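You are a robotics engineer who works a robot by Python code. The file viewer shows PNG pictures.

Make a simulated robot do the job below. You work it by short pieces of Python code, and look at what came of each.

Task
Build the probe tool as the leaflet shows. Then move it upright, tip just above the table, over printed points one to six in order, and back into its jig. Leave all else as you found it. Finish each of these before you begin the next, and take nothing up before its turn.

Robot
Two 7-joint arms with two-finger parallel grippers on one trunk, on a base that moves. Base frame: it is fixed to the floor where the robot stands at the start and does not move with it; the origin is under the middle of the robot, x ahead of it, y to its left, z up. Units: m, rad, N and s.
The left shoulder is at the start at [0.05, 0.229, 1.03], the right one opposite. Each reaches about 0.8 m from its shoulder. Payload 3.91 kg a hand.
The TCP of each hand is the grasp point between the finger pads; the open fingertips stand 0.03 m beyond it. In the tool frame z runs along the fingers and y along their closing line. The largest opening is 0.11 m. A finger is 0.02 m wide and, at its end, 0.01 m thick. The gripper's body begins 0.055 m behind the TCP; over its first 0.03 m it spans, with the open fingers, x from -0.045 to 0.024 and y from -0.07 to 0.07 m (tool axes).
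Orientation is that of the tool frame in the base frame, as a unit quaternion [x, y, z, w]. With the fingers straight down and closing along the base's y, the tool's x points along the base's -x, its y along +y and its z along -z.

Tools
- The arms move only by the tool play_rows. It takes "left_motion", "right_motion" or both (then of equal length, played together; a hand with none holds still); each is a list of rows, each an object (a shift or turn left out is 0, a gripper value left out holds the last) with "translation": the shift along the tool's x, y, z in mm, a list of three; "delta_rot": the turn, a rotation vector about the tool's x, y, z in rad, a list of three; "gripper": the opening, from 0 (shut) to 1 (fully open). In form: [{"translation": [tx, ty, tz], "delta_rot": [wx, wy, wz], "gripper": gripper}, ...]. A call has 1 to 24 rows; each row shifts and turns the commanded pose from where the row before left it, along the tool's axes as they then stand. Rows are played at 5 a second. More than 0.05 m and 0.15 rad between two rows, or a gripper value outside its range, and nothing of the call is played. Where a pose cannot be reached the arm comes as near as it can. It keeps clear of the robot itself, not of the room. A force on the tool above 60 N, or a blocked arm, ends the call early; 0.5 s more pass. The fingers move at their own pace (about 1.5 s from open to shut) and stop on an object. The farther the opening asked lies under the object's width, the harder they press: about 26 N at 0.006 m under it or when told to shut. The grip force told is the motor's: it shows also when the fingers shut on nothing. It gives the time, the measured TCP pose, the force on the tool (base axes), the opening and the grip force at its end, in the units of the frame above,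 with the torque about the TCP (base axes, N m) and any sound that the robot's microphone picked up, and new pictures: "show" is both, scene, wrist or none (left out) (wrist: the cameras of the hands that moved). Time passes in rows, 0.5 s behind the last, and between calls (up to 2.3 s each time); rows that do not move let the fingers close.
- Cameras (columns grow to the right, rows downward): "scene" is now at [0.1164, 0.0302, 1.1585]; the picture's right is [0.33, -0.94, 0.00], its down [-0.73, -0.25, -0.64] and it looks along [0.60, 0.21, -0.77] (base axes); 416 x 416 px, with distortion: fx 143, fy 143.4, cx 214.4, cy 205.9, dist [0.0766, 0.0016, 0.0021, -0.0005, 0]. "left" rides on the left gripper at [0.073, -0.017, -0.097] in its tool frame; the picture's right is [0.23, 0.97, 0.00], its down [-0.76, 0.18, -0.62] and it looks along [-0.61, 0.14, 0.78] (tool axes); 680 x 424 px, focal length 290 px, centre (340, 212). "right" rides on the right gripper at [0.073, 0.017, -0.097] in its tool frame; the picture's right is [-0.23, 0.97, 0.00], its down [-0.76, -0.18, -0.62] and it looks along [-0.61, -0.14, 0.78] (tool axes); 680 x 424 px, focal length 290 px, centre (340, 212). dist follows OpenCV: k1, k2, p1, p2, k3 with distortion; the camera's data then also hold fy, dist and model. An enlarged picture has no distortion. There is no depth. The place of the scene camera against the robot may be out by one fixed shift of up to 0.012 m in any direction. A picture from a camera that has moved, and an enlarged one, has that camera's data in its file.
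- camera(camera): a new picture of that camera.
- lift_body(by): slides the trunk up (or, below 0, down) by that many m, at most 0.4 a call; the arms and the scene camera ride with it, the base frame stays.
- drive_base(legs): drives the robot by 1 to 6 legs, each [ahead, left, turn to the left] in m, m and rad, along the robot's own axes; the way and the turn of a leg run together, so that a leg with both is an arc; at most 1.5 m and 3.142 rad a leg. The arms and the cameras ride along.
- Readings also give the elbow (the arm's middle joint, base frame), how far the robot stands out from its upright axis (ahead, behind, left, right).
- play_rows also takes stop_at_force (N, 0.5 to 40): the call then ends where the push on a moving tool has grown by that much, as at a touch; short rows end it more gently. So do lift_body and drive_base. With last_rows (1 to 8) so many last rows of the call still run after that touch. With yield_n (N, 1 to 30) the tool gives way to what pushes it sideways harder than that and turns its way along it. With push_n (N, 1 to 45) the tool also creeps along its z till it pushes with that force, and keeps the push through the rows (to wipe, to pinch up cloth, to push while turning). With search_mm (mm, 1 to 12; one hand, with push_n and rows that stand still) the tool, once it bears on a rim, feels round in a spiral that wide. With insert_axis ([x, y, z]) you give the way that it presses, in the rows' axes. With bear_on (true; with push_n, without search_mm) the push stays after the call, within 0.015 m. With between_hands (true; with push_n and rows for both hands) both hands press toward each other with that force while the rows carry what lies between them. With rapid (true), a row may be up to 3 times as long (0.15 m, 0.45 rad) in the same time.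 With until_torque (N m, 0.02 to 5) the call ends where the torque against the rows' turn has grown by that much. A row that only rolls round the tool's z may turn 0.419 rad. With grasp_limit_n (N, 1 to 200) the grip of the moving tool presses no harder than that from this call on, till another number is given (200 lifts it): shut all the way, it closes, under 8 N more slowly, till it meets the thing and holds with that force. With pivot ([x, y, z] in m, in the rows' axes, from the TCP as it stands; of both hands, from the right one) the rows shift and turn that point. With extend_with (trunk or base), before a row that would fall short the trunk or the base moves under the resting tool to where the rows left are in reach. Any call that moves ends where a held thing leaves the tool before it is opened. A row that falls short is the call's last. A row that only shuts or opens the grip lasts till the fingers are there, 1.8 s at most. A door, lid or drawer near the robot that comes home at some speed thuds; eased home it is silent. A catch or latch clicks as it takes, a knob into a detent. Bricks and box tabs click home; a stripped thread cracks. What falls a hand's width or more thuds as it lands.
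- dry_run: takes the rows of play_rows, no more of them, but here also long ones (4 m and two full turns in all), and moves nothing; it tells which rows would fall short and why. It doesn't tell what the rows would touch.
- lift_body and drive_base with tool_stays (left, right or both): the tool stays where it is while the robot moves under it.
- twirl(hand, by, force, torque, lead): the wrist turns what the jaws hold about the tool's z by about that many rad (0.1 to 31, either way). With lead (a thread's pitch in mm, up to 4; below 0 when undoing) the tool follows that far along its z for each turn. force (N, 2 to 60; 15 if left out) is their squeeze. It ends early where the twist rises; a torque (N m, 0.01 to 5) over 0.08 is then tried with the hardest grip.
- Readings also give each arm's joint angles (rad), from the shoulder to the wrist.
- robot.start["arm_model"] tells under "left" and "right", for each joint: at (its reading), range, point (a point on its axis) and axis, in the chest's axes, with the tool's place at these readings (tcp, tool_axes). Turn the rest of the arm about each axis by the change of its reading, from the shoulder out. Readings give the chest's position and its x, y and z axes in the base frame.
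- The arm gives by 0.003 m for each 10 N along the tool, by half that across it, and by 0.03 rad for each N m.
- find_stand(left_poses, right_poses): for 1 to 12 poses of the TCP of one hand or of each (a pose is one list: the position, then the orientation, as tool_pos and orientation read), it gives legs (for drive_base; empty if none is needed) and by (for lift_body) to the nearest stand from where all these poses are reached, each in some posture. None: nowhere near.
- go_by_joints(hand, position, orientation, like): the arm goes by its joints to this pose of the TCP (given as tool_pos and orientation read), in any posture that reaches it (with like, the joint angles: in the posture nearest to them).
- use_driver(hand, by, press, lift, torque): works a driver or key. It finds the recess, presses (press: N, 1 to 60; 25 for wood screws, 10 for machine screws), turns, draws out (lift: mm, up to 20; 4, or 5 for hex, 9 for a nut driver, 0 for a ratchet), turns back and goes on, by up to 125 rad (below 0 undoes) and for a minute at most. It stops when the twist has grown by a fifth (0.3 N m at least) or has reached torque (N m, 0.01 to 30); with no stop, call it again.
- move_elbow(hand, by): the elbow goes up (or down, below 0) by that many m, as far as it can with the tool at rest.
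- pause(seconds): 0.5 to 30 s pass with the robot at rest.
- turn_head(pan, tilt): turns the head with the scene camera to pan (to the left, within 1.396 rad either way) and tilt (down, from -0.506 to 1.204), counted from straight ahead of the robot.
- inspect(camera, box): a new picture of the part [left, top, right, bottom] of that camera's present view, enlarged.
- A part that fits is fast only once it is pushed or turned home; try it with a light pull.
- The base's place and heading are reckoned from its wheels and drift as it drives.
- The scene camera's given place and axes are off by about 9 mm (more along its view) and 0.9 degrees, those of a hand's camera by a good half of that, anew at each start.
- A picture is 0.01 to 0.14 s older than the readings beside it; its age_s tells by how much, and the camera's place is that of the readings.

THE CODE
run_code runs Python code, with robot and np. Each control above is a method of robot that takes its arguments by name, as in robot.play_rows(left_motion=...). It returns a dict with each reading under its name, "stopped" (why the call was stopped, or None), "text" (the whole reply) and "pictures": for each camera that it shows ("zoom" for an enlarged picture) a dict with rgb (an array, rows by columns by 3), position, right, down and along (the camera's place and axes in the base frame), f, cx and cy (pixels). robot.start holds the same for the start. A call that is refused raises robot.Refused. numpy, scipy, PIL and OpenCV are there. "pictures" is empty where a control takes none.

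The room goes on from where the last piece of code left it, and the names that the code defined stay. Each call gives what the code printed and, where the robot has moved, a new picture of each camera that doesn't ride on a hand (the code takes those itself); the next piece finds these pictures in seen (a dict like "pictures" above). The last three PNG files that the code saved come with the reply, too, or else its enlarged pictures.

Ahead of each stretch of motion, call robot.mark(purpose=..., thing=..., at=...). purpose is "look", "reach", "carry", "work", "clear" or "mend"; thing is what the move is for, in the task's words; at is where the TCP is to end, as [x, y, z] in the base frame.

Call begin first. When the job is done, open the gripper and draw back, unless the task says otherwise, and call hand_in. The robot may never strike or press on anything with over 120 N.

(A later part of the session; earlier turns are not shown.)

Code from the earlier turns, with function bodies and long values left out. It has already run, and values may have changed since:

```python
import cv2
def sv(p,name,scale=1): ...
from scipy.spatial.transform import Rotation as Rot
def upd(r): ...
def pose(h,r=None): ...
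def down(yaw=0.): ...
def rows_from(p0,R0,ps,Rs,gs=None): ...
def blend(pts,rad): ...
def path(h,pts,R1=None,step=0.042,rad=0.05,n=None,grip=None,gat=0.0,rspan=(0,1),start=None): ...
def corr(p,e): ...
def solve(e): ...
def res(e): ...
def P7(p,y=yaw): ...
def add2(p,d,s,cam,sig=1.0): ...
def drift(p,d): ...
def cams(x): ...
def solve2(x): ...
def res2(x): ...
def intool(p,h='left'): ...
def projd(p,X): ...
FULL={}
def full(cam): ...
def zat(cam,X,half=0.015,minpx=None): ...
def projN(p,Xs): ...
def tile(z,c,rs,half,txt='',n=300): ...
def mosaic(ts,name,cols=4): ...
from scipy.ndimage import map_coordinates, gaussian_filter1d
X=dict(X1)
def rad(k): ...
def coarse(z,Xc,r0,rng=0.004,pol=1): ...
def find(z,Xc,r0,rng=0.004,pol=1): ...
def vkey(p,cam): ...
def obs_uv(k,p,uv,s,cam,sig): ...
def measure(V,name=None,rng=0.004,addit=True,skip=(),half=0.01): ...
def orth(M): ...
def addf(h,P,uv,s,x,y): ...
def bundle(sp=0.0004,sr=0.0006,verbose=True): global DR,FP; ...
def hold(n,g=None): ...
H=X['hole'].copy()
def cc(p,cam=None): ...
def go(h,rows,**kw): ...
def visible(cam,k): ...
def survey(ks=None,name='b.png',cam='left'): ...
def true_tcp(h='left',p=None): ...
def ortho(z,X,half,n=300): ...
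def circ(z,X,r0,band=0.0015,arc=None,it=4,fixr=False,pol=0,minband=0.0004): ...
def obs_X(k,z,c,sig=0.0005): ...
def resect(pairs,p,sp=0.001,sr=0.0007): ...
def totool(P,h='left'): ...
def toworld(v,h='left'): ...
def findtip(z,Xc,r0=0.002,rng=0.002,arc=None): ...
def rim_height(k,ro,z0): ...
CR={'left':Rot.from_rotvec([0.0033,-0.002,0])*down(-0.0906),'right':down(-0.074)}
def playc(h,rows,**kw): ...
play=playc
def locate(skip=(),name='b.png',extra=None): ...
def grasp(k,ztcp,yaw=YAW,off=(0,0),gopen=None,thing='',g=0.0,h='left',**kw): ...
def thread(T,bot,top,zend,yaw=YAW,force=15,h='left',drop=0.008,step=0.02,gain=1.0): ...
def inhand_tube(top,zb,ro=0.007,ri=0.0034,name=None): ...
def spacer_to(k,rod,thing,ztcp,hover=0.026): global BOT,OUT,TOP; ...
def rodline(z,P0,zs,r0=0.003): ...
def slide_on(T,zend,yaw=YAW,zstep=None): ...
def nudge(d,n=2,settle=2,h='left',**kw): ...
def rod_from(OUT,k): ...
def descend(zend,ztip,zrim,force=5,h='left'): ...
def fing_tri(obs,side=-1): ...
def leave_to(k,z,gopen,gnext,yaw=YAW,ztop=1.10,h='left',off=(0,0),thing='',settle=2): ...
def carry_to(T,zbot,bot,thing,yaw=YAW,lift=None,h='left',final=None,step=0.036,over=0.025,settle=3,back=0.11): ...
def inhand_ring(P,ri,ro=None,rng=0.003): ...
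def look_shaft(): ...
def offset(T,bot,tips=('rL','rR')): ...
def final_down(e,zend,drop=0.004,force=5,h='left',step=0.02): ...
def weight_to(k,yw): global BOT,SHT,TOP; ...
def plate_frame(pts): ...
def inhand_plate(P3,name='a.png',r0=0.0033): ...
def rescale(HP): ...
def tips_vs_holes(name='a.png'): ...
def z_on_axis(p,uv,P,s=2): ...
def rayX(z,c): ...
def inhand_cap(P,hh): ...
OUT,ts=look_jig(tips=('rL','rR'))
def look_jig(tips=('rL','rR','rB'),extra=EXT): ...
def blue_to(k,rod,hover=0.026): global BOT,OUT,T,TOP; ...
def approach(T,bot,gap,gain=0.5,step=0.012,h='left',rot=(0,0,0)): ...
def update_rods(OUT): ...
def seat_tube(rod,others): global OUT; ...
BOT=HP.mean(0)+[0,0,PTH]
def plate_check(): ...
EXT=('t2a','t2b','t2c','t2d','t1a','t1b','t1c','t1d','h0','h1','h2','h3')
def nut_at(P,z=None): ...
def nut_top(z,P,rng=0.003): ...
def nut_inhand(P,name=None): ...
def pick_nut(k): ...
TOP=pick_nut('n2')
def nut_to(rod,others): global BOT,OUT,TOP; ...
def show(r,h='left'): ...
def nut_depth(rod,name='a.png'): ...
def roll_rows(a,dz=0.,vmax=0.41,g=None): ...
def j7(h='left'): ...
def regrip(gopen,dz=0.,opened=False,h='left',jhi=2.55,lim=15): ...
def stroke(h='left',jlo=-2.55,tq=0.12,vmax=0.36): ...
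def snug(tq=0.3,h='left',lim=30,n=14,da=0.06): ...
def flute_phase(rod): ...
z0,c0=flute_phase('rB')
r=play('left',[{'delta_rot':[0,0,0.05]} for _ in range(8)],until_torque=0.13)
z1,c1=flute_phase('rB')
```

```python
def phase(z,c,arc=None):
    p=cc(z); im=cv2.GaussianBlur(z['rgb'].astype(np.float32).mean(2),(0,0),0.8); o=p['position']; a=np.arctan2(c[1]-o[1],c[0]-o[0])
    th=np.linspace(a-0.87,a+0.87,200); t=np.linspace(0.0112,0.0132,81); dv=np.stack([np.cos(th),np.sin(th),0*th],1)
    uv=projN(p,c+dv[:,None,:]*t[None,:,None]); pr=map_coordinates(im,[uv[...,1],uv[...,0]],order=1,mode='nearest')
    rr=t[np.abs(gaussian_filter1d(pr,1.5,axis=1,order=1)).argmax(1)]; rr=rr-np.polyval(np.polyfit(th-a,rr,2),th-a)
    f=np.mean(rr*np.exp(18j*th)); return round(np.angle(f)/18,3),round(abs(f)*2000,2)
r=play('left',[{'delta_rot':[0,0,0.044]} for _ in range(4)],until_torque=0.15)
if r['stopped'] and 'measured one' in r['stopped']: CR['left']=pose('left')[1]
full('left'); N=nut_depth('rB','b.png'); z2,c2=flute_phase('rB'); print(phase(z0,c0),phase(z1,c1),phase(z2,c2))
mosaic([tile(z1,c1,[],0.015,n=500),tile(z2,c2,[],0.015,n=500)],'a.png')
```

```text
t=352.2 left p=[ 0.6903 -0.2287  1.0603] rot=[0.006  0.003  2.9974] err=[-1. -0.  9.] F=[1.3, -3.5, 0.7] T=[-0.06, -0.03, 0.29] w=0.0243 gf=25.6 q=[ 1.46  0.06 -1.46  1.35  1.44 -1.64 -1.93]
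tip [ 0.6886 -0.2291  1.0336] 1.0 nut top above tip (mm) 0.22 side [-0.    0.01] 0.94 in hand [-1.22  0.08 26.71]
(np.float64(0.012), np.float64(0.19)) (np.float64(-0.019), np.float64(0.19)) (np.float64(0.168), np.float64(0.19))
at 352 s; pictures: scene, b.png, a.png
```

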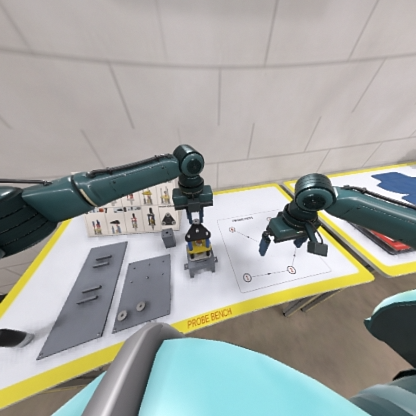

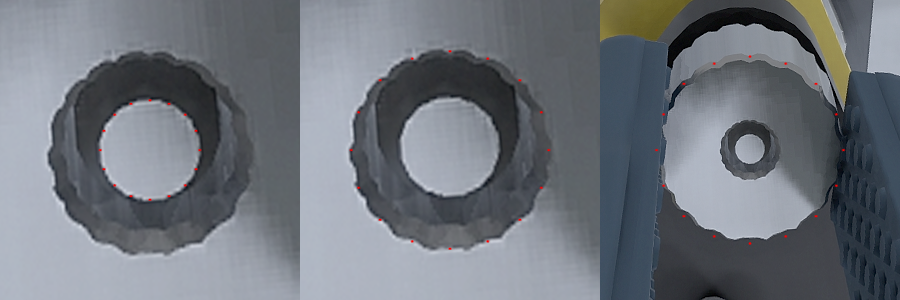

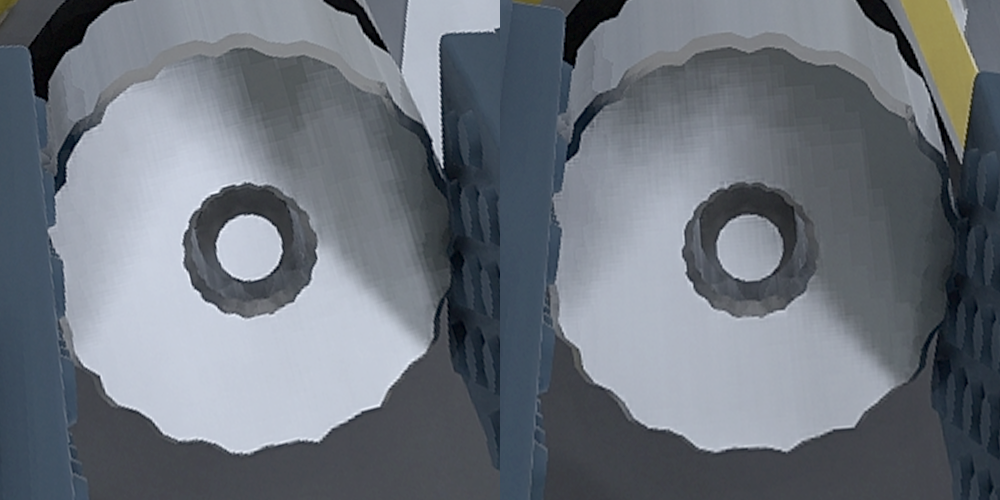

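```python
j0=j7(); r=play('left',[{'delta_rot':[0,0,0.05]} for _ in range(12)],until_torque=0.17); print(j0-j7())
if r['stopped'] and 'measured one' in r['stopped']: CR['left']=pose('left')[1]
full('left'); N=nut_depth('rB','b.png'); z3,c3=flute_phase('rB'); print(phase(z2,c2),phase(z3,c3))
```

```text
t=355.0 left p=[ 0.6898 -0.2288  1.0599] rot=[0.0103 0.0051 2.3917] err=[-0.  5.  4.] F=[-0.3, -1.5, -0.2] T=[0.02, 0.03, 0.08] w=0.0243 gf=25.6 q=[ 1.5   0.06 -1.51  1.35  1.5  -1.61 -2.54]
0.6079999999999999
tip [ 0.6901 -0.2283  1.0336] 1.0 nut top above tip (mm) 0.26 side [0.02 0.03] 0.87 in hand [ 0.24 -0.01 26.05]
(np.float64(0.168), np.float64(0.19)) (np.float64(-0.045), np.float64(0.19))
at 355 s; pictures: scene, b.png
```

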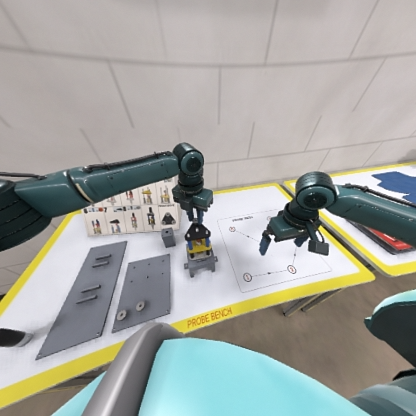

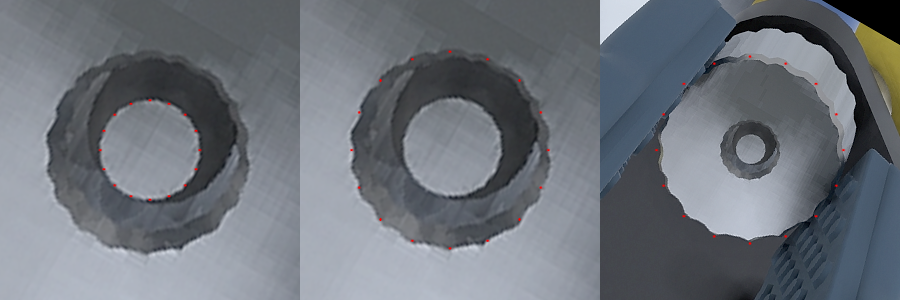

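```python
r=show(robot.twirl(hand='left',by=1.2,torque=0.3,lead=1.0)); CR['left']=pose('left')[1]
full('left'); N=nut_depth('rB','b.png'); z4,c4=flute_phase('rB'); print(phase(z3,c3),phase(z4,c4)); sv(FULL['left'],'a.png',1.5)
```

```text
t=374.0 left p=[ 0.6897 -0.2291  1.0598] rot=[-0.012   0.003  -2.9834] F=[-0.3, 0.4, -0.5] T=[0.04, -0.02, 0.05] w=0.0383 gf=0.0 q=[ 1.42  0.05 -1.39  1.35  1.39 -1.71 -1.64]
  fingers rolled: 1.204
  strokes: 2
tip [ 0.6894 -0.2293  1.0336] 1.0 nut top above tip (mm) 0.18 side [-0.  0.] 1.0 in hand [ 0.95 -0.18 25.65]
(np.float64(-0.045), np.float64(0.19)) (np.float64(-0.03), np.float64(0.18))
at 374 s; pictures: scene, b.png, a.png
```

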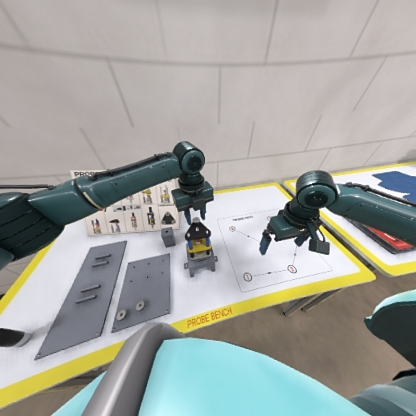

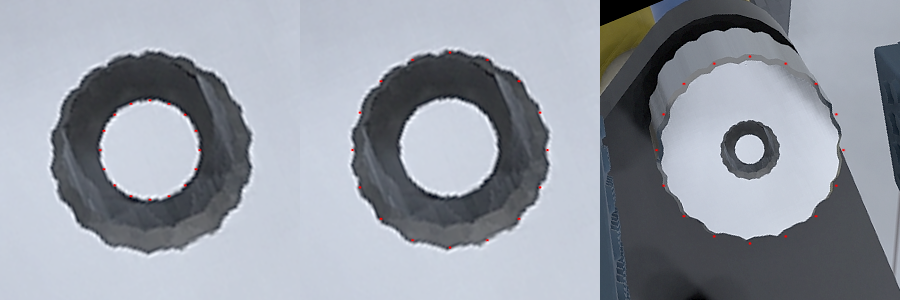

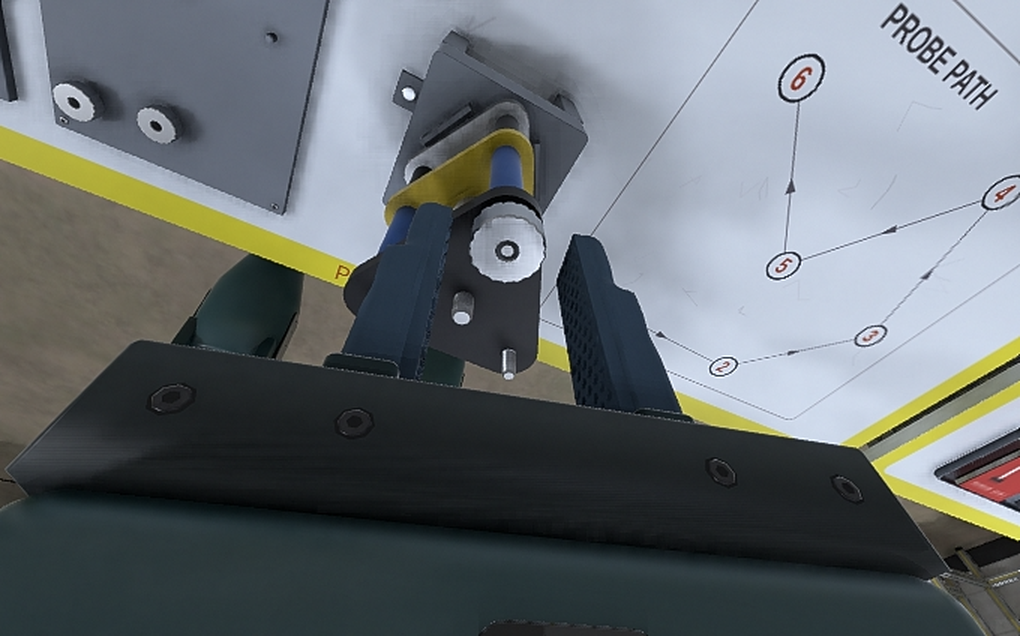

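```python
def turn_path(h,pts,dyaw,step=0.04,rad=0.05,grip=None,gat=0.,rspan=(0.1,0.9),start=None,yaw1=None):
    """like path, but the turn about the vertical is given with its sign and may pass pi"""
    p0,R0=start; P=blend([p0]+list(pts),rad); s=np.r_[0,np.cumsum(np.linalg.norm(np.diff(P,axis=0),axis=1))]
    R1=down(yaw1); rest=((Rot.from_euler('z',dyaw)*R0).inv()*R1).as_rotvec()
    def prof(n): w=np.minimum(1,np.minimum(np.arange(1,n+1)/2.5,np.arange(n,0,-1)/3.0)); return np.cumsum(w)/w.sum()
    rp=lambda u:np.clip((u-rspan[0])/(rspan[1]-rspan[0]),0,1); n=1
    while np.diff(np.r_[0,prof(n)]).max()*s[-1]>step or np.diff(np.r_[0,rp(prof(n))]).max()*abs(dyaw)>0.145: n+=1
    u=prof(n); ps=[np.array([np.interp(x*s[-1],s,P[:,k]) for k in range(3)]) for x in u]
    Rs=[Rot.from_euler('z',dyaw*rp(x))*R0*Rot.from_rotvec(rest*rp(x)) for x in u]
    return rows_from(p0,R0,ps,Rs,[grip if (grip is not None and x>=gat) else None for x in u])
def cyaw(h='left'): return (CR[h]*down().inv()).as_euler('zyx')[0]
def from_nut_to(k,z,yaw1,gnext,gopen=None,ztop=1.10,thing='thumb nut',far=0.1):
    p0=pose('left')[0]; t=np.array([X[k][0],X[k][1],z]); d=(t-p0)*[1,1,0]; d/=np.linalg.norm(d)
    dy=(yaw1-cyaw())%(2*np.pi); dy=dy-2*np.pi if j7()+dy>2.7 else dy; print('turn',dy,'j7 then about',j7()+dy)
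    pts=[[p0[0],p0[1],ztop],p0*[1,1,0]+d*far+[0,0,ztop],t+[0,0,0.07],t]
    rows=(hold(1,gopen) if gopen is not None else [])+turn_path('left',pts,dy,rad=[0.02,0.05,0.04],grip=gnext,gat=0.3,rspan=(0.06,0.92),start=(p0,CR['left']),yaw1=yaw1)+hold(1)
    print(len(rows),robot.dry_run(left_motion=rows[:24])['text'])
    robot.mark(purpose='clear',thing=thing,at=t.round(4).tolist())
    return go('left',rows)
YN=-1.2
r=from_nut_to('n1',0.885,YN,0.33,far=0.13)
locate(name='b.png'); sv(FULL['left'],'a.png',1.5)
full('scene');z=zat('scene',H+[0,0,0.11],0.05); sv(z,'c.png',2)
```

```text
turn 1.7834531887485492 j7 then about 0.14845318874854918
18 every row is in reach
t=377.8 left p=[ 0.5725 -0.0015  0.884 ] rot=[ 0.     -0.0021 -1.1938] err=[-1. -2.  6.] F=[-0.5, 0.5, 0.0] T=[-0.02, -0.01, 0.0] w=0.0368 gf=0.1 q=[ 0.96  0.83 -1.54  2.09  1.   -1.42  0.18]
['t2b', 't2d'] (array([-0.11,  0.27,  0.19, -1.29, -0.18, -0.17]), np.float64(0.5))
true [ 0.5722 -0.002   0.884 ] [-0.0008 -0.0009 -1.1953]
at 378 s; pictures: scene, b.png, a.png, c.png
```

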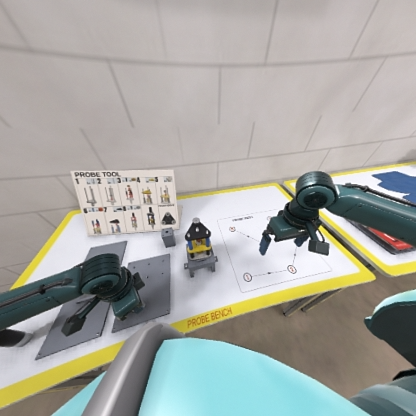

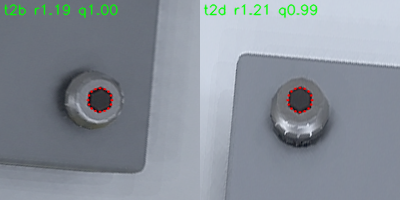

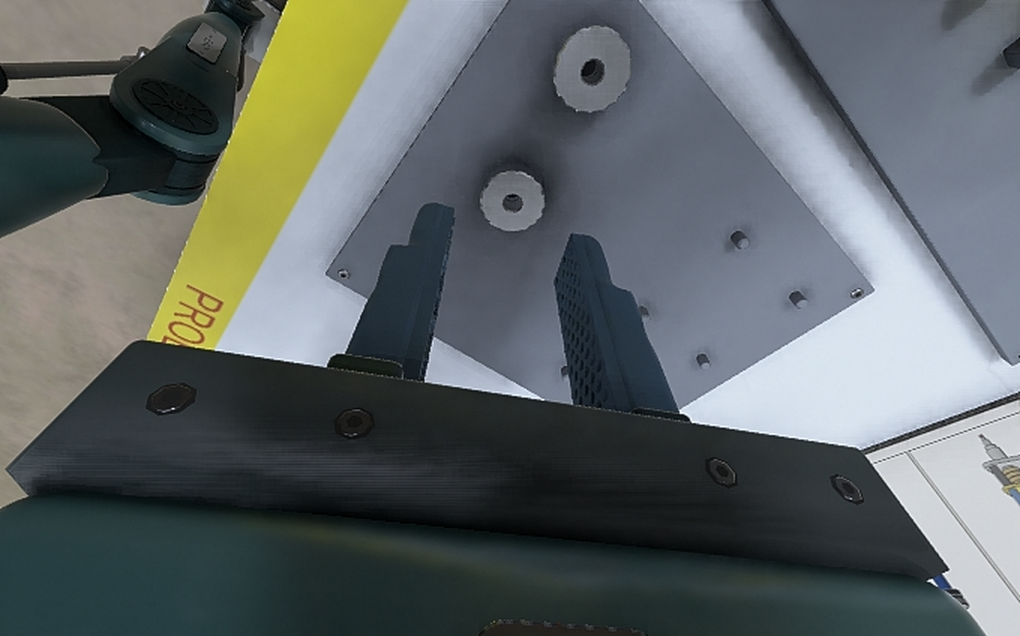

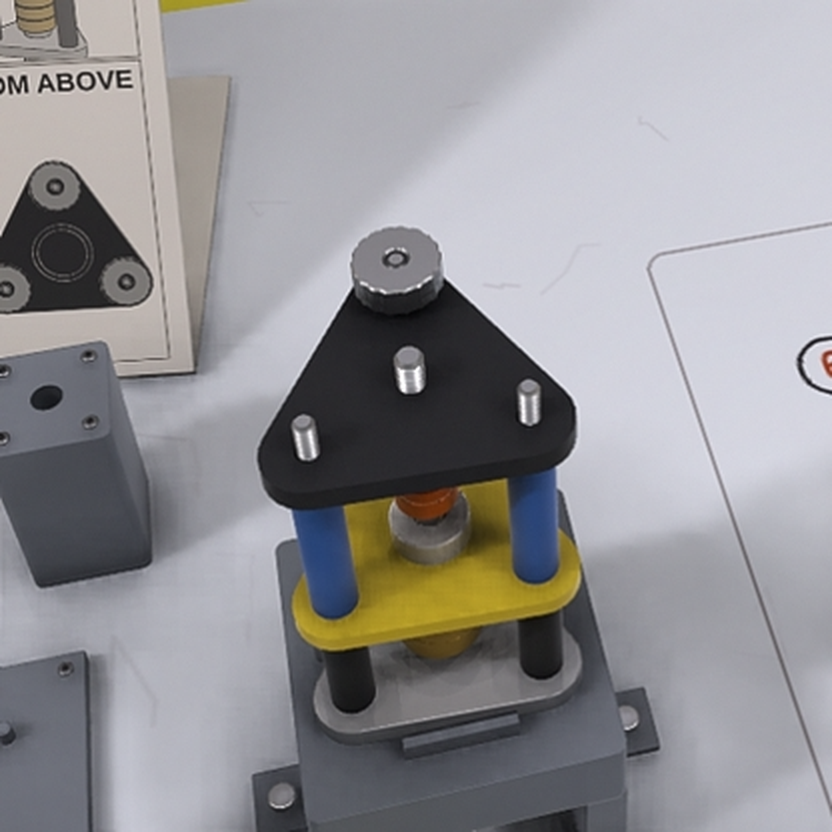

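```python
def pick_nut(k,yaw):
    c,rr,q=nut_top(zat('left',X[k],0.012),X[k]); print(c-X[k],q)
    if q>0.7: X[k]=c
    st=(true_tcp()[0],CR['left']); t=np.array([X[k][0],X[k][1],0.845]); t[:2]=st[0][:2]+(t[:2]-st[0][:2])*0.55
    robot.mark(purpose='reach',thing='thumb nut',at=t.round(4).tolist())
    r=play('left',path('left',[t+[0,0,0.024],t],down(yaw),step=0.012,rad=0.012,start=st,rspan=(0,0.6)),grasp_limit_n=200)
    locate(name=None); a,ts=nut_inhand(X[k]); e=true_tcp()[1].apply([a[0],a[1],0]); dz=0.845-true_tcp()[0][2]
    d=np.array([e[0]*0.65,e[1]*0.65,dz if abs(dz)>0.001 else 0]) if (abs(a[0])>0.0005 or abs(a[1])>0.001 or abs(dz)>0.0012) else None
    p0=pose('left')[0]; r=play('left',(path('left',[p0+d],CR['left'],n=2,start=(p0,CR['left'])) if d is not None else [])+hold(1,0.0))
    assert 0.023<r['left_grip_width']<0.026
    locate(name=None); a,t2=nut_inhand(X[k]); return a
def nut_to(rod,others,yaw):
    global BOT,OUT,TOP
    BOT=TOP+[0,0,0.0142]
    st=(true_tcp()[0],CR['left']); p0=st[0]; t=X[rod]+[0,0,0.028]-down(yaw).apply(BOT); d=(t-p0)*[1,1,0]; d/=np.linalg.norm(d)
    rows=turn_path('left',[[p0[0],p0[1],1.0],t-d*0.12+[0,0,0.016],t+[0,0,0.02],t],yaw-cyaw(),step=0.036,rad=[0.03,0.05,0.02],rspan=(0.05,0.88),start=st,yaw1=yaw)+hold(1)
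    robot.mark(purpose='carry',thing='thumb nut',at=[round(t[0],4),round(t[1],4),1.062]); r=go('left',rows)
    OUT,ts=look_jig(tips=(rod,)+others,extra=EXT); a,t2=nut_inhand(toworld(TOP)); mosaic(ts+t2,'a.png',5); sv(FULL['left'],'c.png',1.5)
    assert np.linalg.norm(a-TOP)<0.001 and OUT[rod][1]>0.7 and np.linalg.norm(OUT[rod][0]-X[rod])<0.002
    T=OUT[rod][0]; ref={k:OUT[k][0] for k in others if k in OUT and OUT[k][1]>0.85}; print('nut - rod',((toworld(BOT)-T)*1000).round(2))
    r=approach(T,BOT,0.003,gain=0.5,step=0.008)
    OUT,ts=look_jig(tips=others,extra=EXT); sh=[OUT[k][0]-ref[k] for k in ref if k in OUT and OUT[k][1]>0.85]
    T2=T+(np.mean(sh,0) if sh else 0); X[rod]=T2; e=toworld(BOT)-T2; print('offset',(e*1000).round(2)); assert np.linalg.norm(e[:2])<0.0025
    r=final_down(e*0.5,T[2]+BOT[2]-0.014,drop=0.001,force=3,step=0.003)
    look_jig(tips=others,extra=EXT); a,t2=nut_inhand(toworld(TOP)); print('nut top - tip',((toworld(TOP)-T2)*1000).round(2)); sv(FULL['left'],'b.png',1.5); return r
TOP=pick_nut('n1',YN)
r=nut_to('rR',('rL',),0.55)
```

```text
[-0.0002  0.0002  0.    ] 0.7666666666666667
t=379.3 left p=[ 0.5736 -0.0008  0.8452] rot=[ 0.     -0.0021 -1.1965] err=[-1. -2.  3.] F=[1.5, 0.9, -0.3] T=[-0.02, -0.02, -0.04] w=0.0368 gf=0.0 q=[ 0.9   0.8  -1.57  2.    0.93 -1.34  0.15]
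['t2b', 't2d'] (array([ 0.  ,  0.21,  0.2 , -1.06,  1.19, -0.36]), np.float64(0.4))
true [ 0.5727 -0.0009  0.8447] [-0.0031 -0.0016 -1.1973]
nut in hand [ 0.78  1.34 23.22] 3.99 0.97
t=380.2 left p=[0.5743 0.002  0.8441] rot=[ 0.     -0.0021 -1.1965] err=[-1. -2.  3.] F=[0.4, 0.0, -0.5] T=[0.0, 0.01, 0.02] w=0.0244 gf=26.0 q=[ 0.9   0.81 -1.57  2.    0.93 -1.34  0.15]
['t2d'] (array([ 0.04,  0.08,  0.05, -0.35,  0.53, -0.61]), np.float64(0.1))
true [0.5727 0.0011 0.8446] [-0.0011 -0.0022 -1.1989]
nut in hand [-0.55 -0.13 23.06] 3.99 0.92
t=384.1 left p=[ 0.6382 -0.2528  1.0992] rot=[-0.002  -0.0041  0.553 ] err=[-1. -4.  3.] F=[-0.7, 0.1, 0.3] T=[-0.03, 0.01, 0.01] w=0.0244 gf=26.9 q=[ 1.55  0.01 -1.46  1.47  1.54 -1.68  2.09]
resect ['t2a', 't2b', 't1b', 'h0', 'h1', 'h2'] (array([-0.01,  0.1 ,  0.13, -0.54,  0.13, -0.44]), np.float64(0.3))
rR 0.99 seen - model [-1.34  1.12  0.  ]
rL 0.69 seen - model [0.67 1.37 0.  ]
true [ 0.6379 -0.2547  1.0985] [-0.0027 -0.0024  0.5525]
nut in hand [-0.62 -0.13 23.06] 4.0 0.77
nut - rod [ 3.96 -1.56 27.71]
correction [ -1.98   0.78 -24.71]
t=385.6 left p=[ 0.6362 -0.2539  1.0735] rot=[-0.002  -0.0041  0.553 ] err=[-1. -4.  3.] F=[-0.4, 0.3, -0.5] T=[0.0, 0.0, 0.03] w=0.0244 gf=25.5 q=[ 1.51  0.01 -1.49  1.48  1.5  -1.65  2.09]
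resect ['t2a', 't2b', 't1b', 'h1'] (array([ 0.07, -0.01,  0.37, -0.35, -0.33,  0.83]), np.float64(0.8))
rL 0.63 seen - model [0.29 1.44 0.  ]
true [ 0.636  -0.2542  1.0744] [-0.0026 -0.0003  0.5513]
offset [ 2.04 -1.04  3.54]
t=388.3 left p=[ 0.6343 -0.2539  1.0614] rot=[-0.002  -0.0041  0.553 ] err=[-1. -4.  3.] F=[0.0, -0.1, 0.5] T=[0.02, 0.02, 0.01] w=0.0244 gf=25.8 q=[ 1.48  0.02 -1.5   1.49  1.48 -1.63  2.1 ]
  stopped in row 11 (left hand): the force on the tool changed by as much as was asked; the commanded pose now lies on the row's line, as far along as the tool got
resect ['t2a', 't2b', 't1b'] (array([ 0.02,  0.02, -0.06, -0.12, -0.05,  0.14]), np.float64(0.4))
rL 0.47 seen - model [ 1.41 -1.48  0.  ]
true [ 0.6346 -0.2538  1.061 ] [-0.0019 -0.001   0.553 ]
nut in hand [-0.84 -0.12 23.06] 3.97 0.76
nut top - tip [ 0.63 -0.54  4.42]
at 388 s; pictures: scene, a.png, c.png, b.png
```

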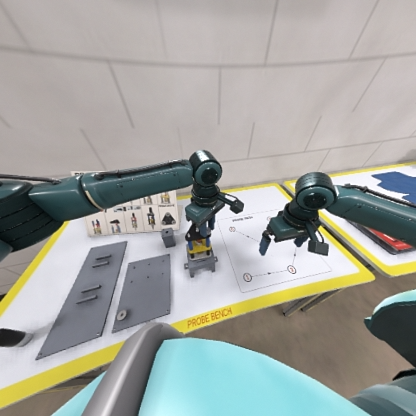

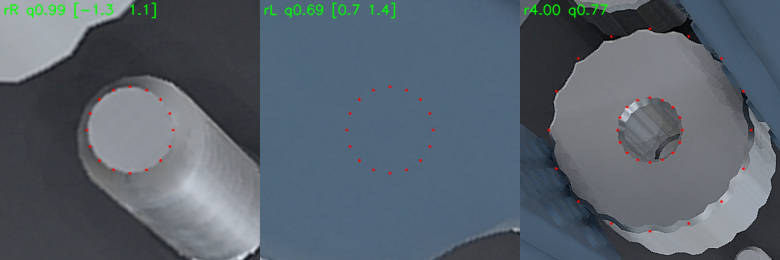

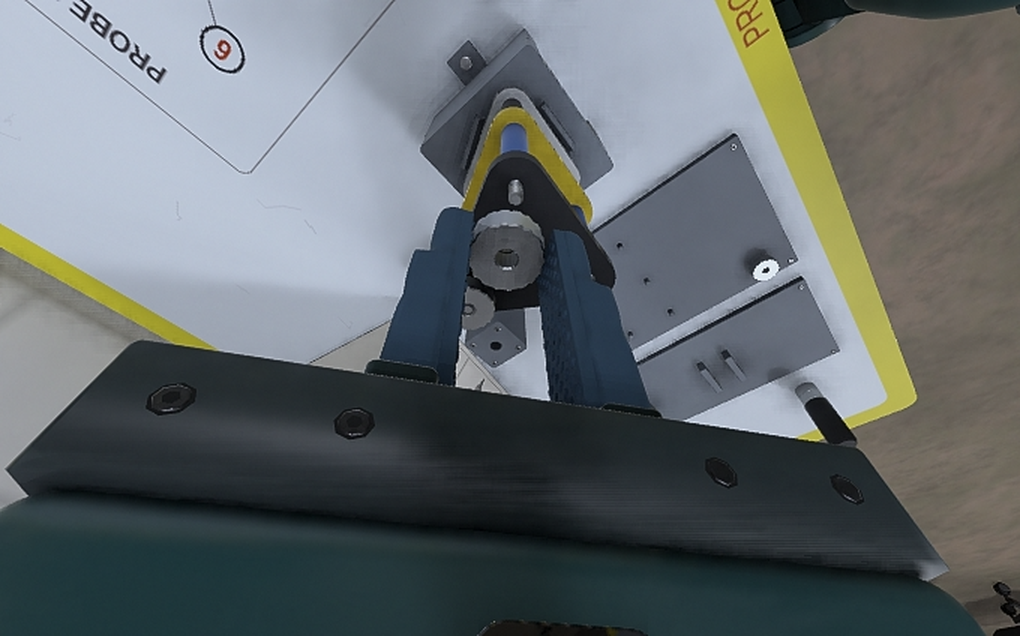

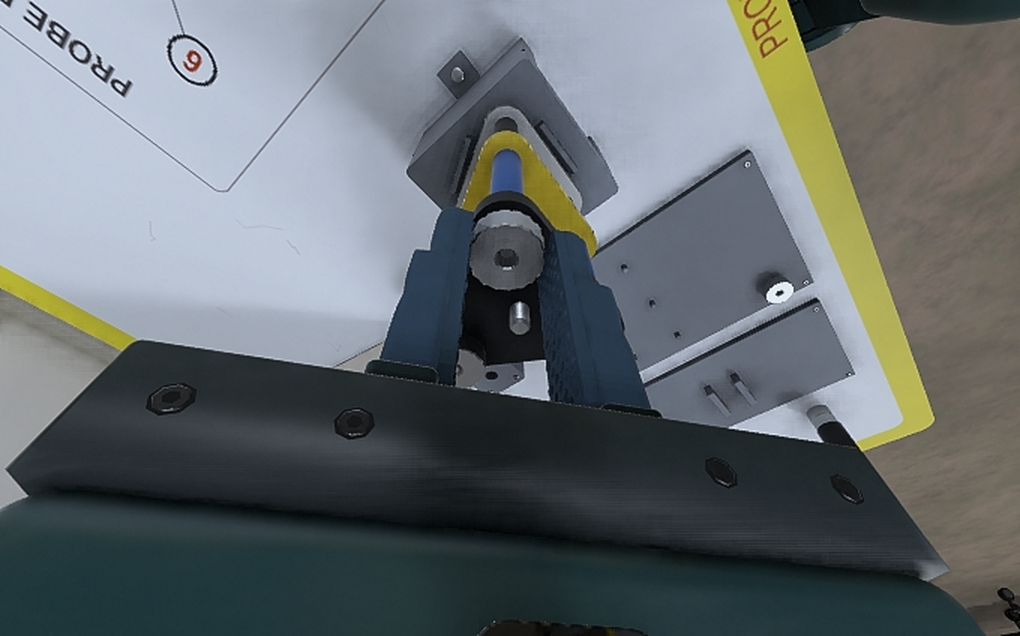

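```python
def stroke(h='left',jlo=-2.72,tq=0.12,vmax=0.36,dz0=0.):
    j0=j7(h); rows=roll_rows(j0-jlo,vmax=vmax,dz=dz0)
    if dz0: rows[0]['translation']=[0,0,dz0*1000]; del rows[-1]['translation']
    r=play(h,rows,until_torque=tq); print('  turned',round(j0-j7(h),2))
    if r['stopped'] and 'measured one' in r['stopped']: CR[h]=pose(h)[1]
    return r,j0-j7(h)
def run_down(rod,maxs=6):
    robot.mark(purpose='work',thing='thumb nut',at=[round(X[rod][0],4),round(X[rod][1],4),1.058]); tot=0
    for i in range(maxs):
        last=tot>19.5
        if i: regrip(0.275,dz=0.0009,jhi=2.72,lim=200 if last else 15)
        r,a=stroke(dz0=0.0008 if i==0 else 0,tq=0.2 if last else 0.13,vmax=0.28 if last else 0.36); tot+=a
        full('left'); N=nut_depth(rod,'b.png'); print('== total',round(tot,1))
        if r['stopped']: break
        if i==1 and (N[2]-X[rod][2])>0.004: print('not sinking'); break
    return r
r=run_down('rR'); sv(FULL['left'],'a.png',1.5)
```

```text
t=391.9 left p=[ 0.6357 -0.2527  1.0601] rot=[ 0.0024 -0.      2.0172] err=[1. 2. 0.] F=[0.9, -0.6, 0.8] T=[-0.02, -0.14, 0.05] w=0.0244 gf=25.9 q=[ 1.53  0.02 -1.56  1.49  1.53 -1.57 -2.72]
  turned 4.82
tip [ 0.6356 -0.2526  1.0336] 0.88 nut top above tip (mm) 3.49 side [0.01 0.01] 0.98 in hand [-0.57 -0.15 23.07]
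== total 4.8
t=396.8 left p=[ 0.6354 -0.2518  1.0619] rot=[0.0021 0.     1.1821] err=[2. 1. 5.] F=[0.1, 0.8, 0.2] T=[-0.02, -0.01, 0.0] w=0.0244 gf=15.2 q=[ 1.47  0.02 -1.48  1.49  1.47 -1.65  2.72]
t=401.3 left p=[ 0.6364 -0.253   1.0596] rot=[ 0.0048 -0.0024  2.0216] err=[4. 2. 4.] F=[0.2, 0.7, -2.8] T=[-0.01, -0.03, -0.03] w=0.0243 gf=14.7 q=[ 1.52  0.02 -1.56  1.49  1.52 -1.58 -2.72]
  turned 5.44
tip [ 0.6353 -0.2538  1.0336] 1.0 nut top above tip (mm) 2.71 side [0.02 0.02] 0.93 in hand [ 0.48 -0.17 22.93]
== total 10.3
t=406.7 left p=[ 0.6362 -0.2533  1.06  ] rot=[0.0042 0.     1.1766] err=[3. 2. 6.] F=[0.0, 0.6, 2.4] T=[0.05, 0.03, 0.03] w=0.025 gf=15.3 q=[ 1.46  0.01 -1.48  1.49  1.45 -1.65  2.71]
t=410.7 left p=[ 0.6347 -0.2533  1.0594] rot=[-0.0048 -0.0024  2.0244] err=[-0. -4.  4.] F=[1.2, 0.0, 0.3] T=[-0.01, -0.03, 0.01] w=0.0249 gf=15.0 q=[ 1.55  0.02 -1.57  1.49  1.55 -1.57 -2.71]
  turned 5.43
tip [ 0.6352 -0.2546  1.0336] 1.0 nut top above tip (mm) 1.88 side [0.03 0.02] 0.92 in hand [ 0.55 -0.26 22.56]
== total 15.7
t=415.8 left p=[ 0.6355 -0.2532  1.0571] rot=[0.0042 0.     1.1721] err=[3. 2. 3.] F=[-0.3, 0.9, 0.0] T=[0.0, 0.0, -0.03] w=0.0248 gf=15.3 q=[ 1.48  0.01 -1.51  1.49  1.48 -1.63  2.71]
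t=420.3 left p=[ 0.635  -0.253   1.0578] rot=[-0.     -0.0024  2.0216] err=[ 2. -1. -1.] F=[1.5, 0.1, -1.8] T=[-0.02, -0.07, 0.02] w=0.0245 gf=15.2 q=[ 1.52  0.02 -1.57  1.49  1.52 -1.57 -2.71]
  turned 5.42
tip [ 0.635  -0.2522  1.0336] 1.0 nut top above tip (mm) 1.07 side [0.02 0.01] 0.99 in hand [-0.8   0.06 23.6 ]
== total 21.1
t=425.3 left p=[ 0.6354 -0.2527  1.0581] rot=[0.0021 0.     1.1793] err=[2. 1. 6.] F=[1.0, -0.8, -0.3] T=[0.03, 0.03, 0.05] w=0.024 gf=26.3 q=[ 1.48  0.02 -1.5   1.49  1.47 -1.63  2.72]
t=432.6 left p=[ 0.6359 -0.252   1.0574] rot=[ 0.0024 -0.0024  2.0666] err=[ 3.  1. 49.] F=[-0.2, 2.0, 0.6] T=[-0.01, 0.01, -0.08] w=0.024 gf=25.9 q=[ 1.53  0.02 -1.57  1.49  1.53 -1.57 -2.67]
  stopped in row 22 (left hand): the torque grew by the amount asked; the commanded pose is now the measured one
  turned 5.39
tip [ 0.635  -0.2523  1.0336] 1.0 nut top above tip (mm) 0.31 side [-0.02 -0.02] 1.0 in hand [ 0.08 -0.07 22.93]
== total 26.5
at 433 s; pictures: scene, b.png, a.png
```

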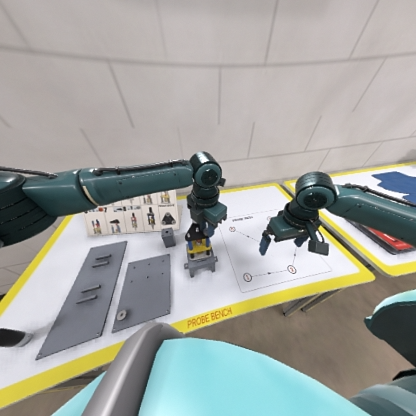

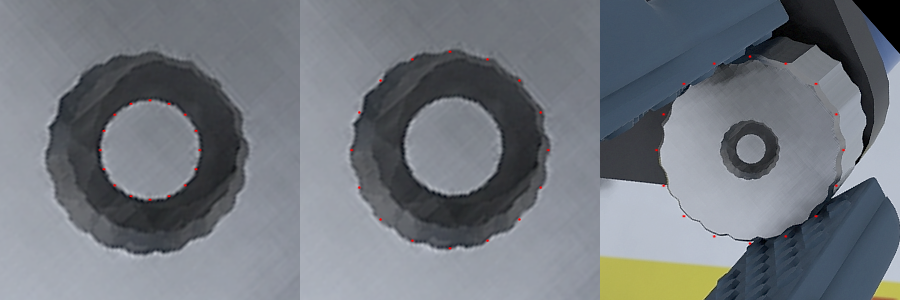

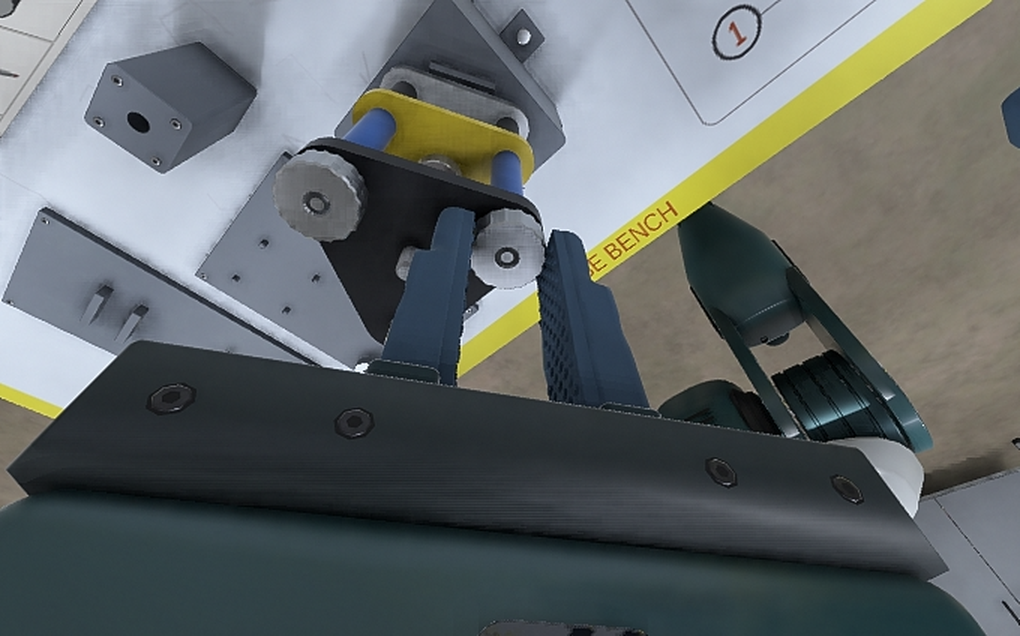

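```python
r=regrip(0.275,jhi=-1.55,lim=200)
def snug(tq=0.3,h='left',n=13,da=0.07):
    j0=j7(h); r=play(h,[{'delta_rot':[0,0,da]} for _ in range(n)],until_torque=tq); print('  turned',round(j0-j7(h),2))
    if r['stopped'] and 'measured one' in r['stopped']: CR[h]=pose(h)[1]
    return r
r=snug(); full('left'); N=nut_depth('rR','b.png')
```

```text
t=434.9 left p=[ 0.6358 -0.2523  1.0577] rot=[-0.0031  0.0031 -3.0876] err=[-1.  1.  5.] F=[0.8, 1.0, -0.4] T=[-0.01, 0.01, 0.03] w=0.024 gf=26.2 q=[ 1.51  0.02 -1.54  1.49  1.51 -1.59 -1.54]
t=438.7 left p=[ 0.6359 -0.2521  1.0576] rot=[-0.     -0.0025  2.294 ] err=[-1. -2. 13.] F=[-0.6, -1.0, 0.2] T=[-0.03, 0.0, 0.31] w=0.024 gf=25.5 q=[ 1.53  0.02 -1.56  1.49  1.53 -1.58 -2.45]
  turned 0.9
tip [ 0.6357 -0.2532  1.0336] 1.0 nut top above tip (mm) 0.28 side [0.01 0.01] 0.93 in hand [ 0.2  -0.18 22.55]
at 439 s; pictures: scene, b.png
```

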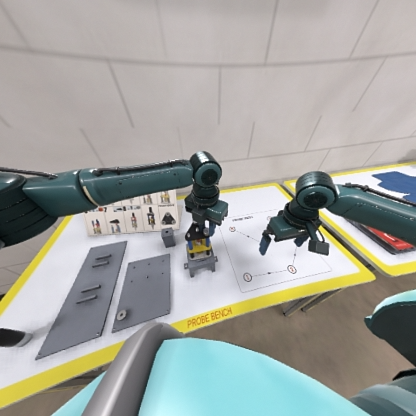

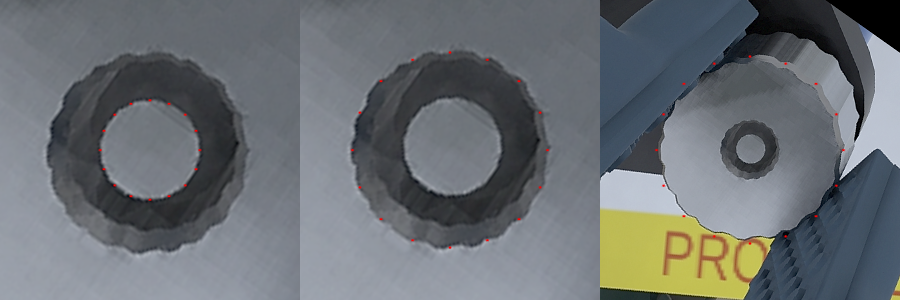

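```python
YN=-1.35
r=from_nut_to('n0',0.885,YN,0.33,gopen=0.275,far=0.13)
locate(name=None)
full('scene');z=zat('scene',H+[0,0,0.11],0.05); sv(z,'d.png',2)
X['rL']=X['rL']+[-0.0005,0.0005,0]
TOP=pick_nut('n0',YN)
r=nut_to('rL',(),0.62)
```

```text
turn 2.652601718286166 j7 then about 0.2056017182861658
26 every row is in reach
t=444.7 left p=[0.5669 0.0497 0.8912] rot=[-0.0022 -0.0022 -1.3454] err=[-3. -0.  5.] F=[0.1, 0.8, -0.2] T=[-0.01, -0.01, 0.0] w=0.0362 gf=0.0 q=[ 1.14  1.01 -1.74  2.16  1.06 -1.27 -0.02]
t=445.3 left p=[0.5674 0.0513 0.8832] rot=[ 0.     -0.0022 -1.3454] err=[-1. -2.  5.] F=[-0.4, 0.9, 0.0] T=[0.0, -0.01, 0.0] w=0.0362 gf=0.1 q=[ 1.13  1.   -1.74  2.15  1.05 -1.26 -0.02]
['t2a', 't2d'] (array([-0.03,  0.29,  0.64, -1.41, -0.61, -0.28]), np.float64(1.2))
true [0.5663 0.0502 0.8835] [-0.0013 -0.0012 -1.3448]
[0.     0.0002 0.    ] 0.6777777777777778
t=446.7 left p=[0.5703 0.0507 0.8458] rot=[-0.0022 -0.0022 -1.3454] err=[-3. -0.  5.] F=[-0.2, -0.8, -0.5] T=[0.02, -0.01, -0.04] w=0.0362 gf=0.0 q=[ 1.06  0.96 -1.77  2.05  0.98 -1.19 -0.03]
['t2a', 't2d'] (array([ 0.02, -0.01, -0.  , -0.51,  0.43,  0.23]), np.float64(0.1))
true [0.5689 0.051  0.8452] [-0.0017 -0.0001 -1.3438]
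nut in hand [ 1.22  0.49 23.68] 4.0 0.83
t=447.6 left p=[0.5682 0.0513 0.8456] rot=[ 0.     -0.0043 -1.3454] err=[-3. -3.  5.] F=[0.0, 0.9, 0.0] T=[0.01, 0.01, 0.03] w=0.0246 gf=26.2 q=[ 1.06  0.96 -1.77  2.05  0.98 -1.19 -0.03]
['t2a', 't2d', 't1b'] (array([ 0.03,  0.3 ,  0.4 , -0.76, -0.1 , -1.28]), np.float64(0.7))
true [0.5691 0.0519 0.8452] [-0.0002 -0.0002 -1.3447]
nut in hand [ 0.45 -0.15 23.74] 4.0 0.84
t=451.9 left p=[ 0.6413 -0.1938  1.0997] rot=[-0.002   0.002   0.6201] err=[-3.  1.  0.] F=[1.0, -0.9, 0.1] T=[-0.02, 0.01, 0.04] w=0.0246 gf=26.2 q=[ 1.52  0.2  -1.43  1.66  1.54 -1.7   2.15]
resect ['t2a', 't2b', 't1b'] (array([ 0.01,  0.21,  0.25, -1.28, -0.06,  0.03]), np.float64(0.6))
rL 0.66 seen - model [ 1.48 -0.6   0.  ]
true [ 0.6409 -0.195   1.0994] [-0.0044  0.0008  0.6214]
nut in hand [ 0.63 -0.59 23.74] 3.68 0.71
Traceback (most recent call last):
  File "code112", line 8, in <module>
    r=nut_to('rL',(),0.62)
  File "code109", line 20, in nut_to
    assert np.linalg.norm(a-TOP)<0.001 and OUT[rod][1]>0.7 and np.linalg.norm(OUT[rod][0]-X[rod])<0.002
           ^^^^^^^^^^^^^^^^^^^^^^^^^^^^^^^^^^^^^^^^^^^^^^^^^^^^^^^^^^^^^^^^^^^^^^^^^^^^^^^^^^^^^^^^^^^^
AssertionError
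at 452 s; pictures: scene, d.png, a.png, c.png
```

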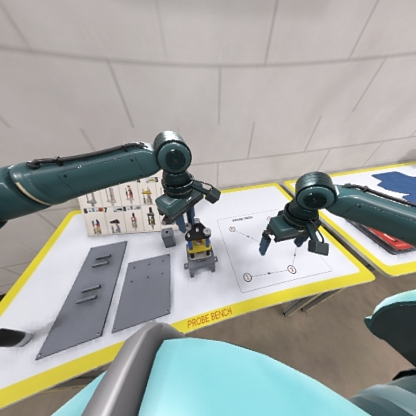

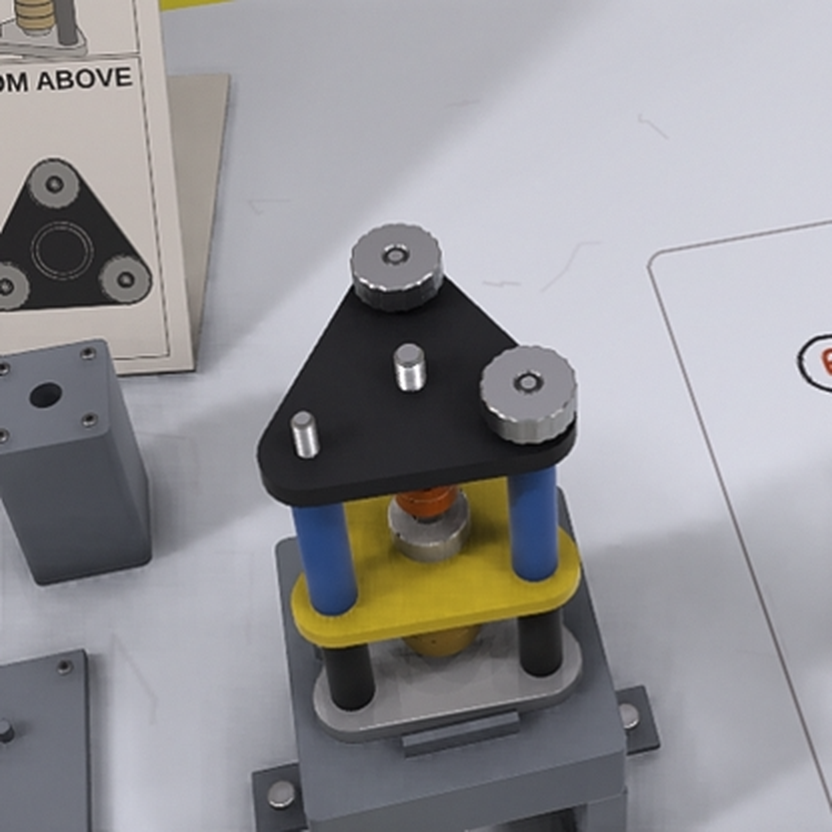

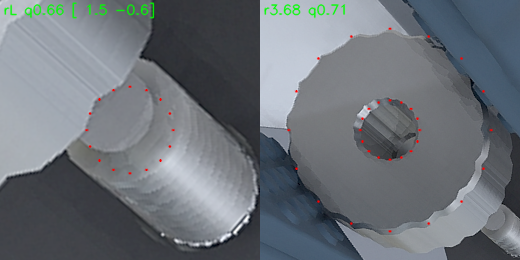

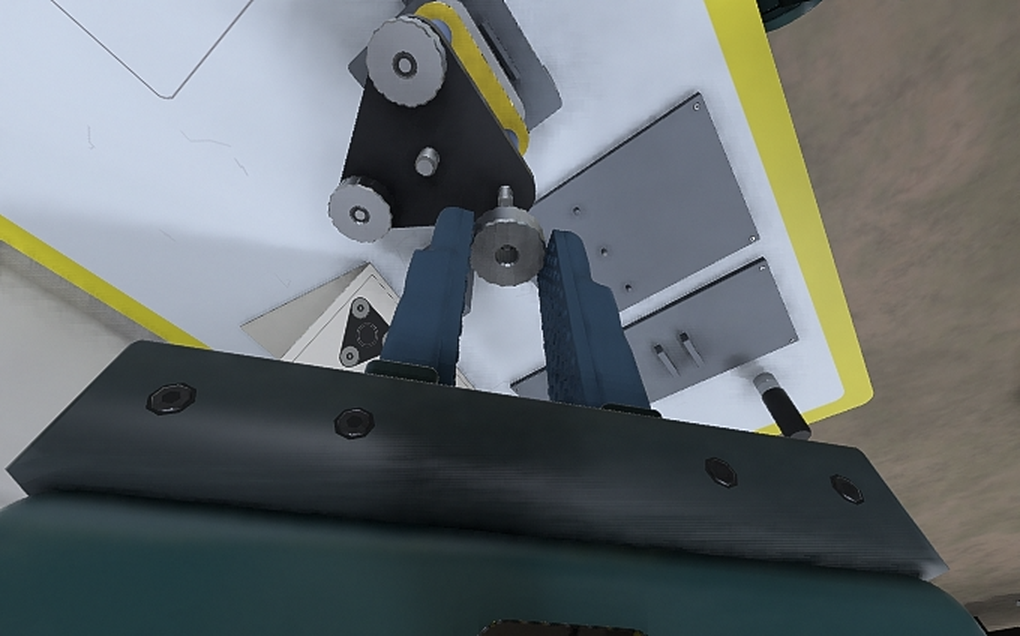

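```python
X['rR']=np.array([0.6357,-0.2532,X['rR'][2]]); 
def tipsLR(tips):
    look_jig(tips=(),extra=EXT); out={};ts=[]
    for k in tips:
        z=zat('left',X[k],0.008); c,rr,e,q=findtip(z,X[k],0.002,rng=0.0022); out[k]=(c,q); ts.append(tile(z,c,[rr],0.006,f'{k} q{q:.2f}',n=260)); print(k,q,c)
    mosaic(ts,'a.png'); return out
def third(out):
    R_,B_=out['rR'][0],out['rB'][0]; o=cc(FULL['left'])['position']; s=0.034*3**.5/np.linalg.norm(R_-B_); R_=o+(R_-o)*s; B_=o+(B_-o)*s
    v=complex(*(B_-R_)[:2])*np.exp(1j*np.pi/3); print('scale',round(s,4)); return R_+[v.real,v.imag,0]
T=third(tipsLR(('rR','rB'))); print(T,(toworld(BOT)-T)*1000)
assert np.linalg.norm((T-X['rL'])[:2])<0.003
r=approach(T,BOT,0.003,gain=0.5,step=0.008)
T=third(tipsLR(('rR','rB'))); e=toworld(BOT)-T; print('offset',e*1000); assert np.linalg.norm(e[:2])<0.0025
r=final_down(e*0.5,X['rL'][2]+BOT[2]-0.014,drop=0.001,force=3,step=0.003)
T=third(tipsLR(('rR','rB'))); X['rL'][:2]=T[:2]; print('nut top - tip',(toworld(TOP)-T)*1000); sv(FULL['left'],'b.png',1.5)
```

```text
resect ['t2a', 't2b', 't1b'] (array([ 0.  ,  0.21,  0.25, -1.28, -0.06,  0.03]), np.float64(0.6))
true [ 0.6409 -0.195   1.0994] [-0.0044  0.0008  0.6214]
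rR 1.0 [ 0.6349 -0.253   1.0336]
rB 1.0 [ 0.6893 -0.2302  1.0336]
scale 0.9981
[ 0.6422 -0.1946  1.0339] [-1.5783 -0.911  27.6098]
correction [  0.79   0.46 -24.61]
t=453.2 left p=[ 0.6418 -0.1929  1.0762] rot=[0.     0.0041 0.6201] err=[-1.  4.  0.] F=[0.1, -0.3, -0.1] T=[0.0, -0.01, -0.02] w=0.0246 gf=26.4 q=[ 1.49  0.21 -1.46  1.66  1.5  -1.67  2.14]
resect ['t2a', 't2b', 't1b'] (array([ 0.16, -0.12, -0.23,  0.76,  0.96,  0.32]), np.float64(0.5))
true [ 0.6436 -0.1938  1.076 ] [-0.0027  0.0035  0.6231]
rR 1.0 [ 0.6358 -0.253   1.0336]
rB 1.0 [ 0.6899 -0.2302  1.0336]
scale 1.0021
offset [0.0103 0.3273 4.8054]
t=455.8 left p=[ 0.6421 -0.1937  1.0621] rot=[-0.002   0.002   0.6201] err=[-3.  1.  0.] F=[0.1, -0.7, 0.0] T=[-0.02, 0.02, -0.03] w=0.0246 gf=25.7 q=[ 1.46  0.21 -1.47  1.66  1.48 -1.66  2.14]
  stopped in row 10 (left hand): the force on the tool changed by as much as was asked; the commanded pose now lies on the row's line, as far along as the tool got
resect ['t2a', 't2b', 't1a', 't1b'] (array([ 0.04, -0.01, -0.08,  0.1 ,  0.32,  0.17]), np.float64(0.5))
true [ 0.6427 -0.1943  1.0617] [-0.0031  0.0029  0.6218]
rR 1.0 [ 0.6352 -0.2529  1.0336]
rB 1.0 [ 0.6891 -0.23    1.0336]
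scale 1.0067
nut top - tip [-0.2944 -0.302   5.236 ]
at 456 s; pictures: scene, a.png, b.png
```

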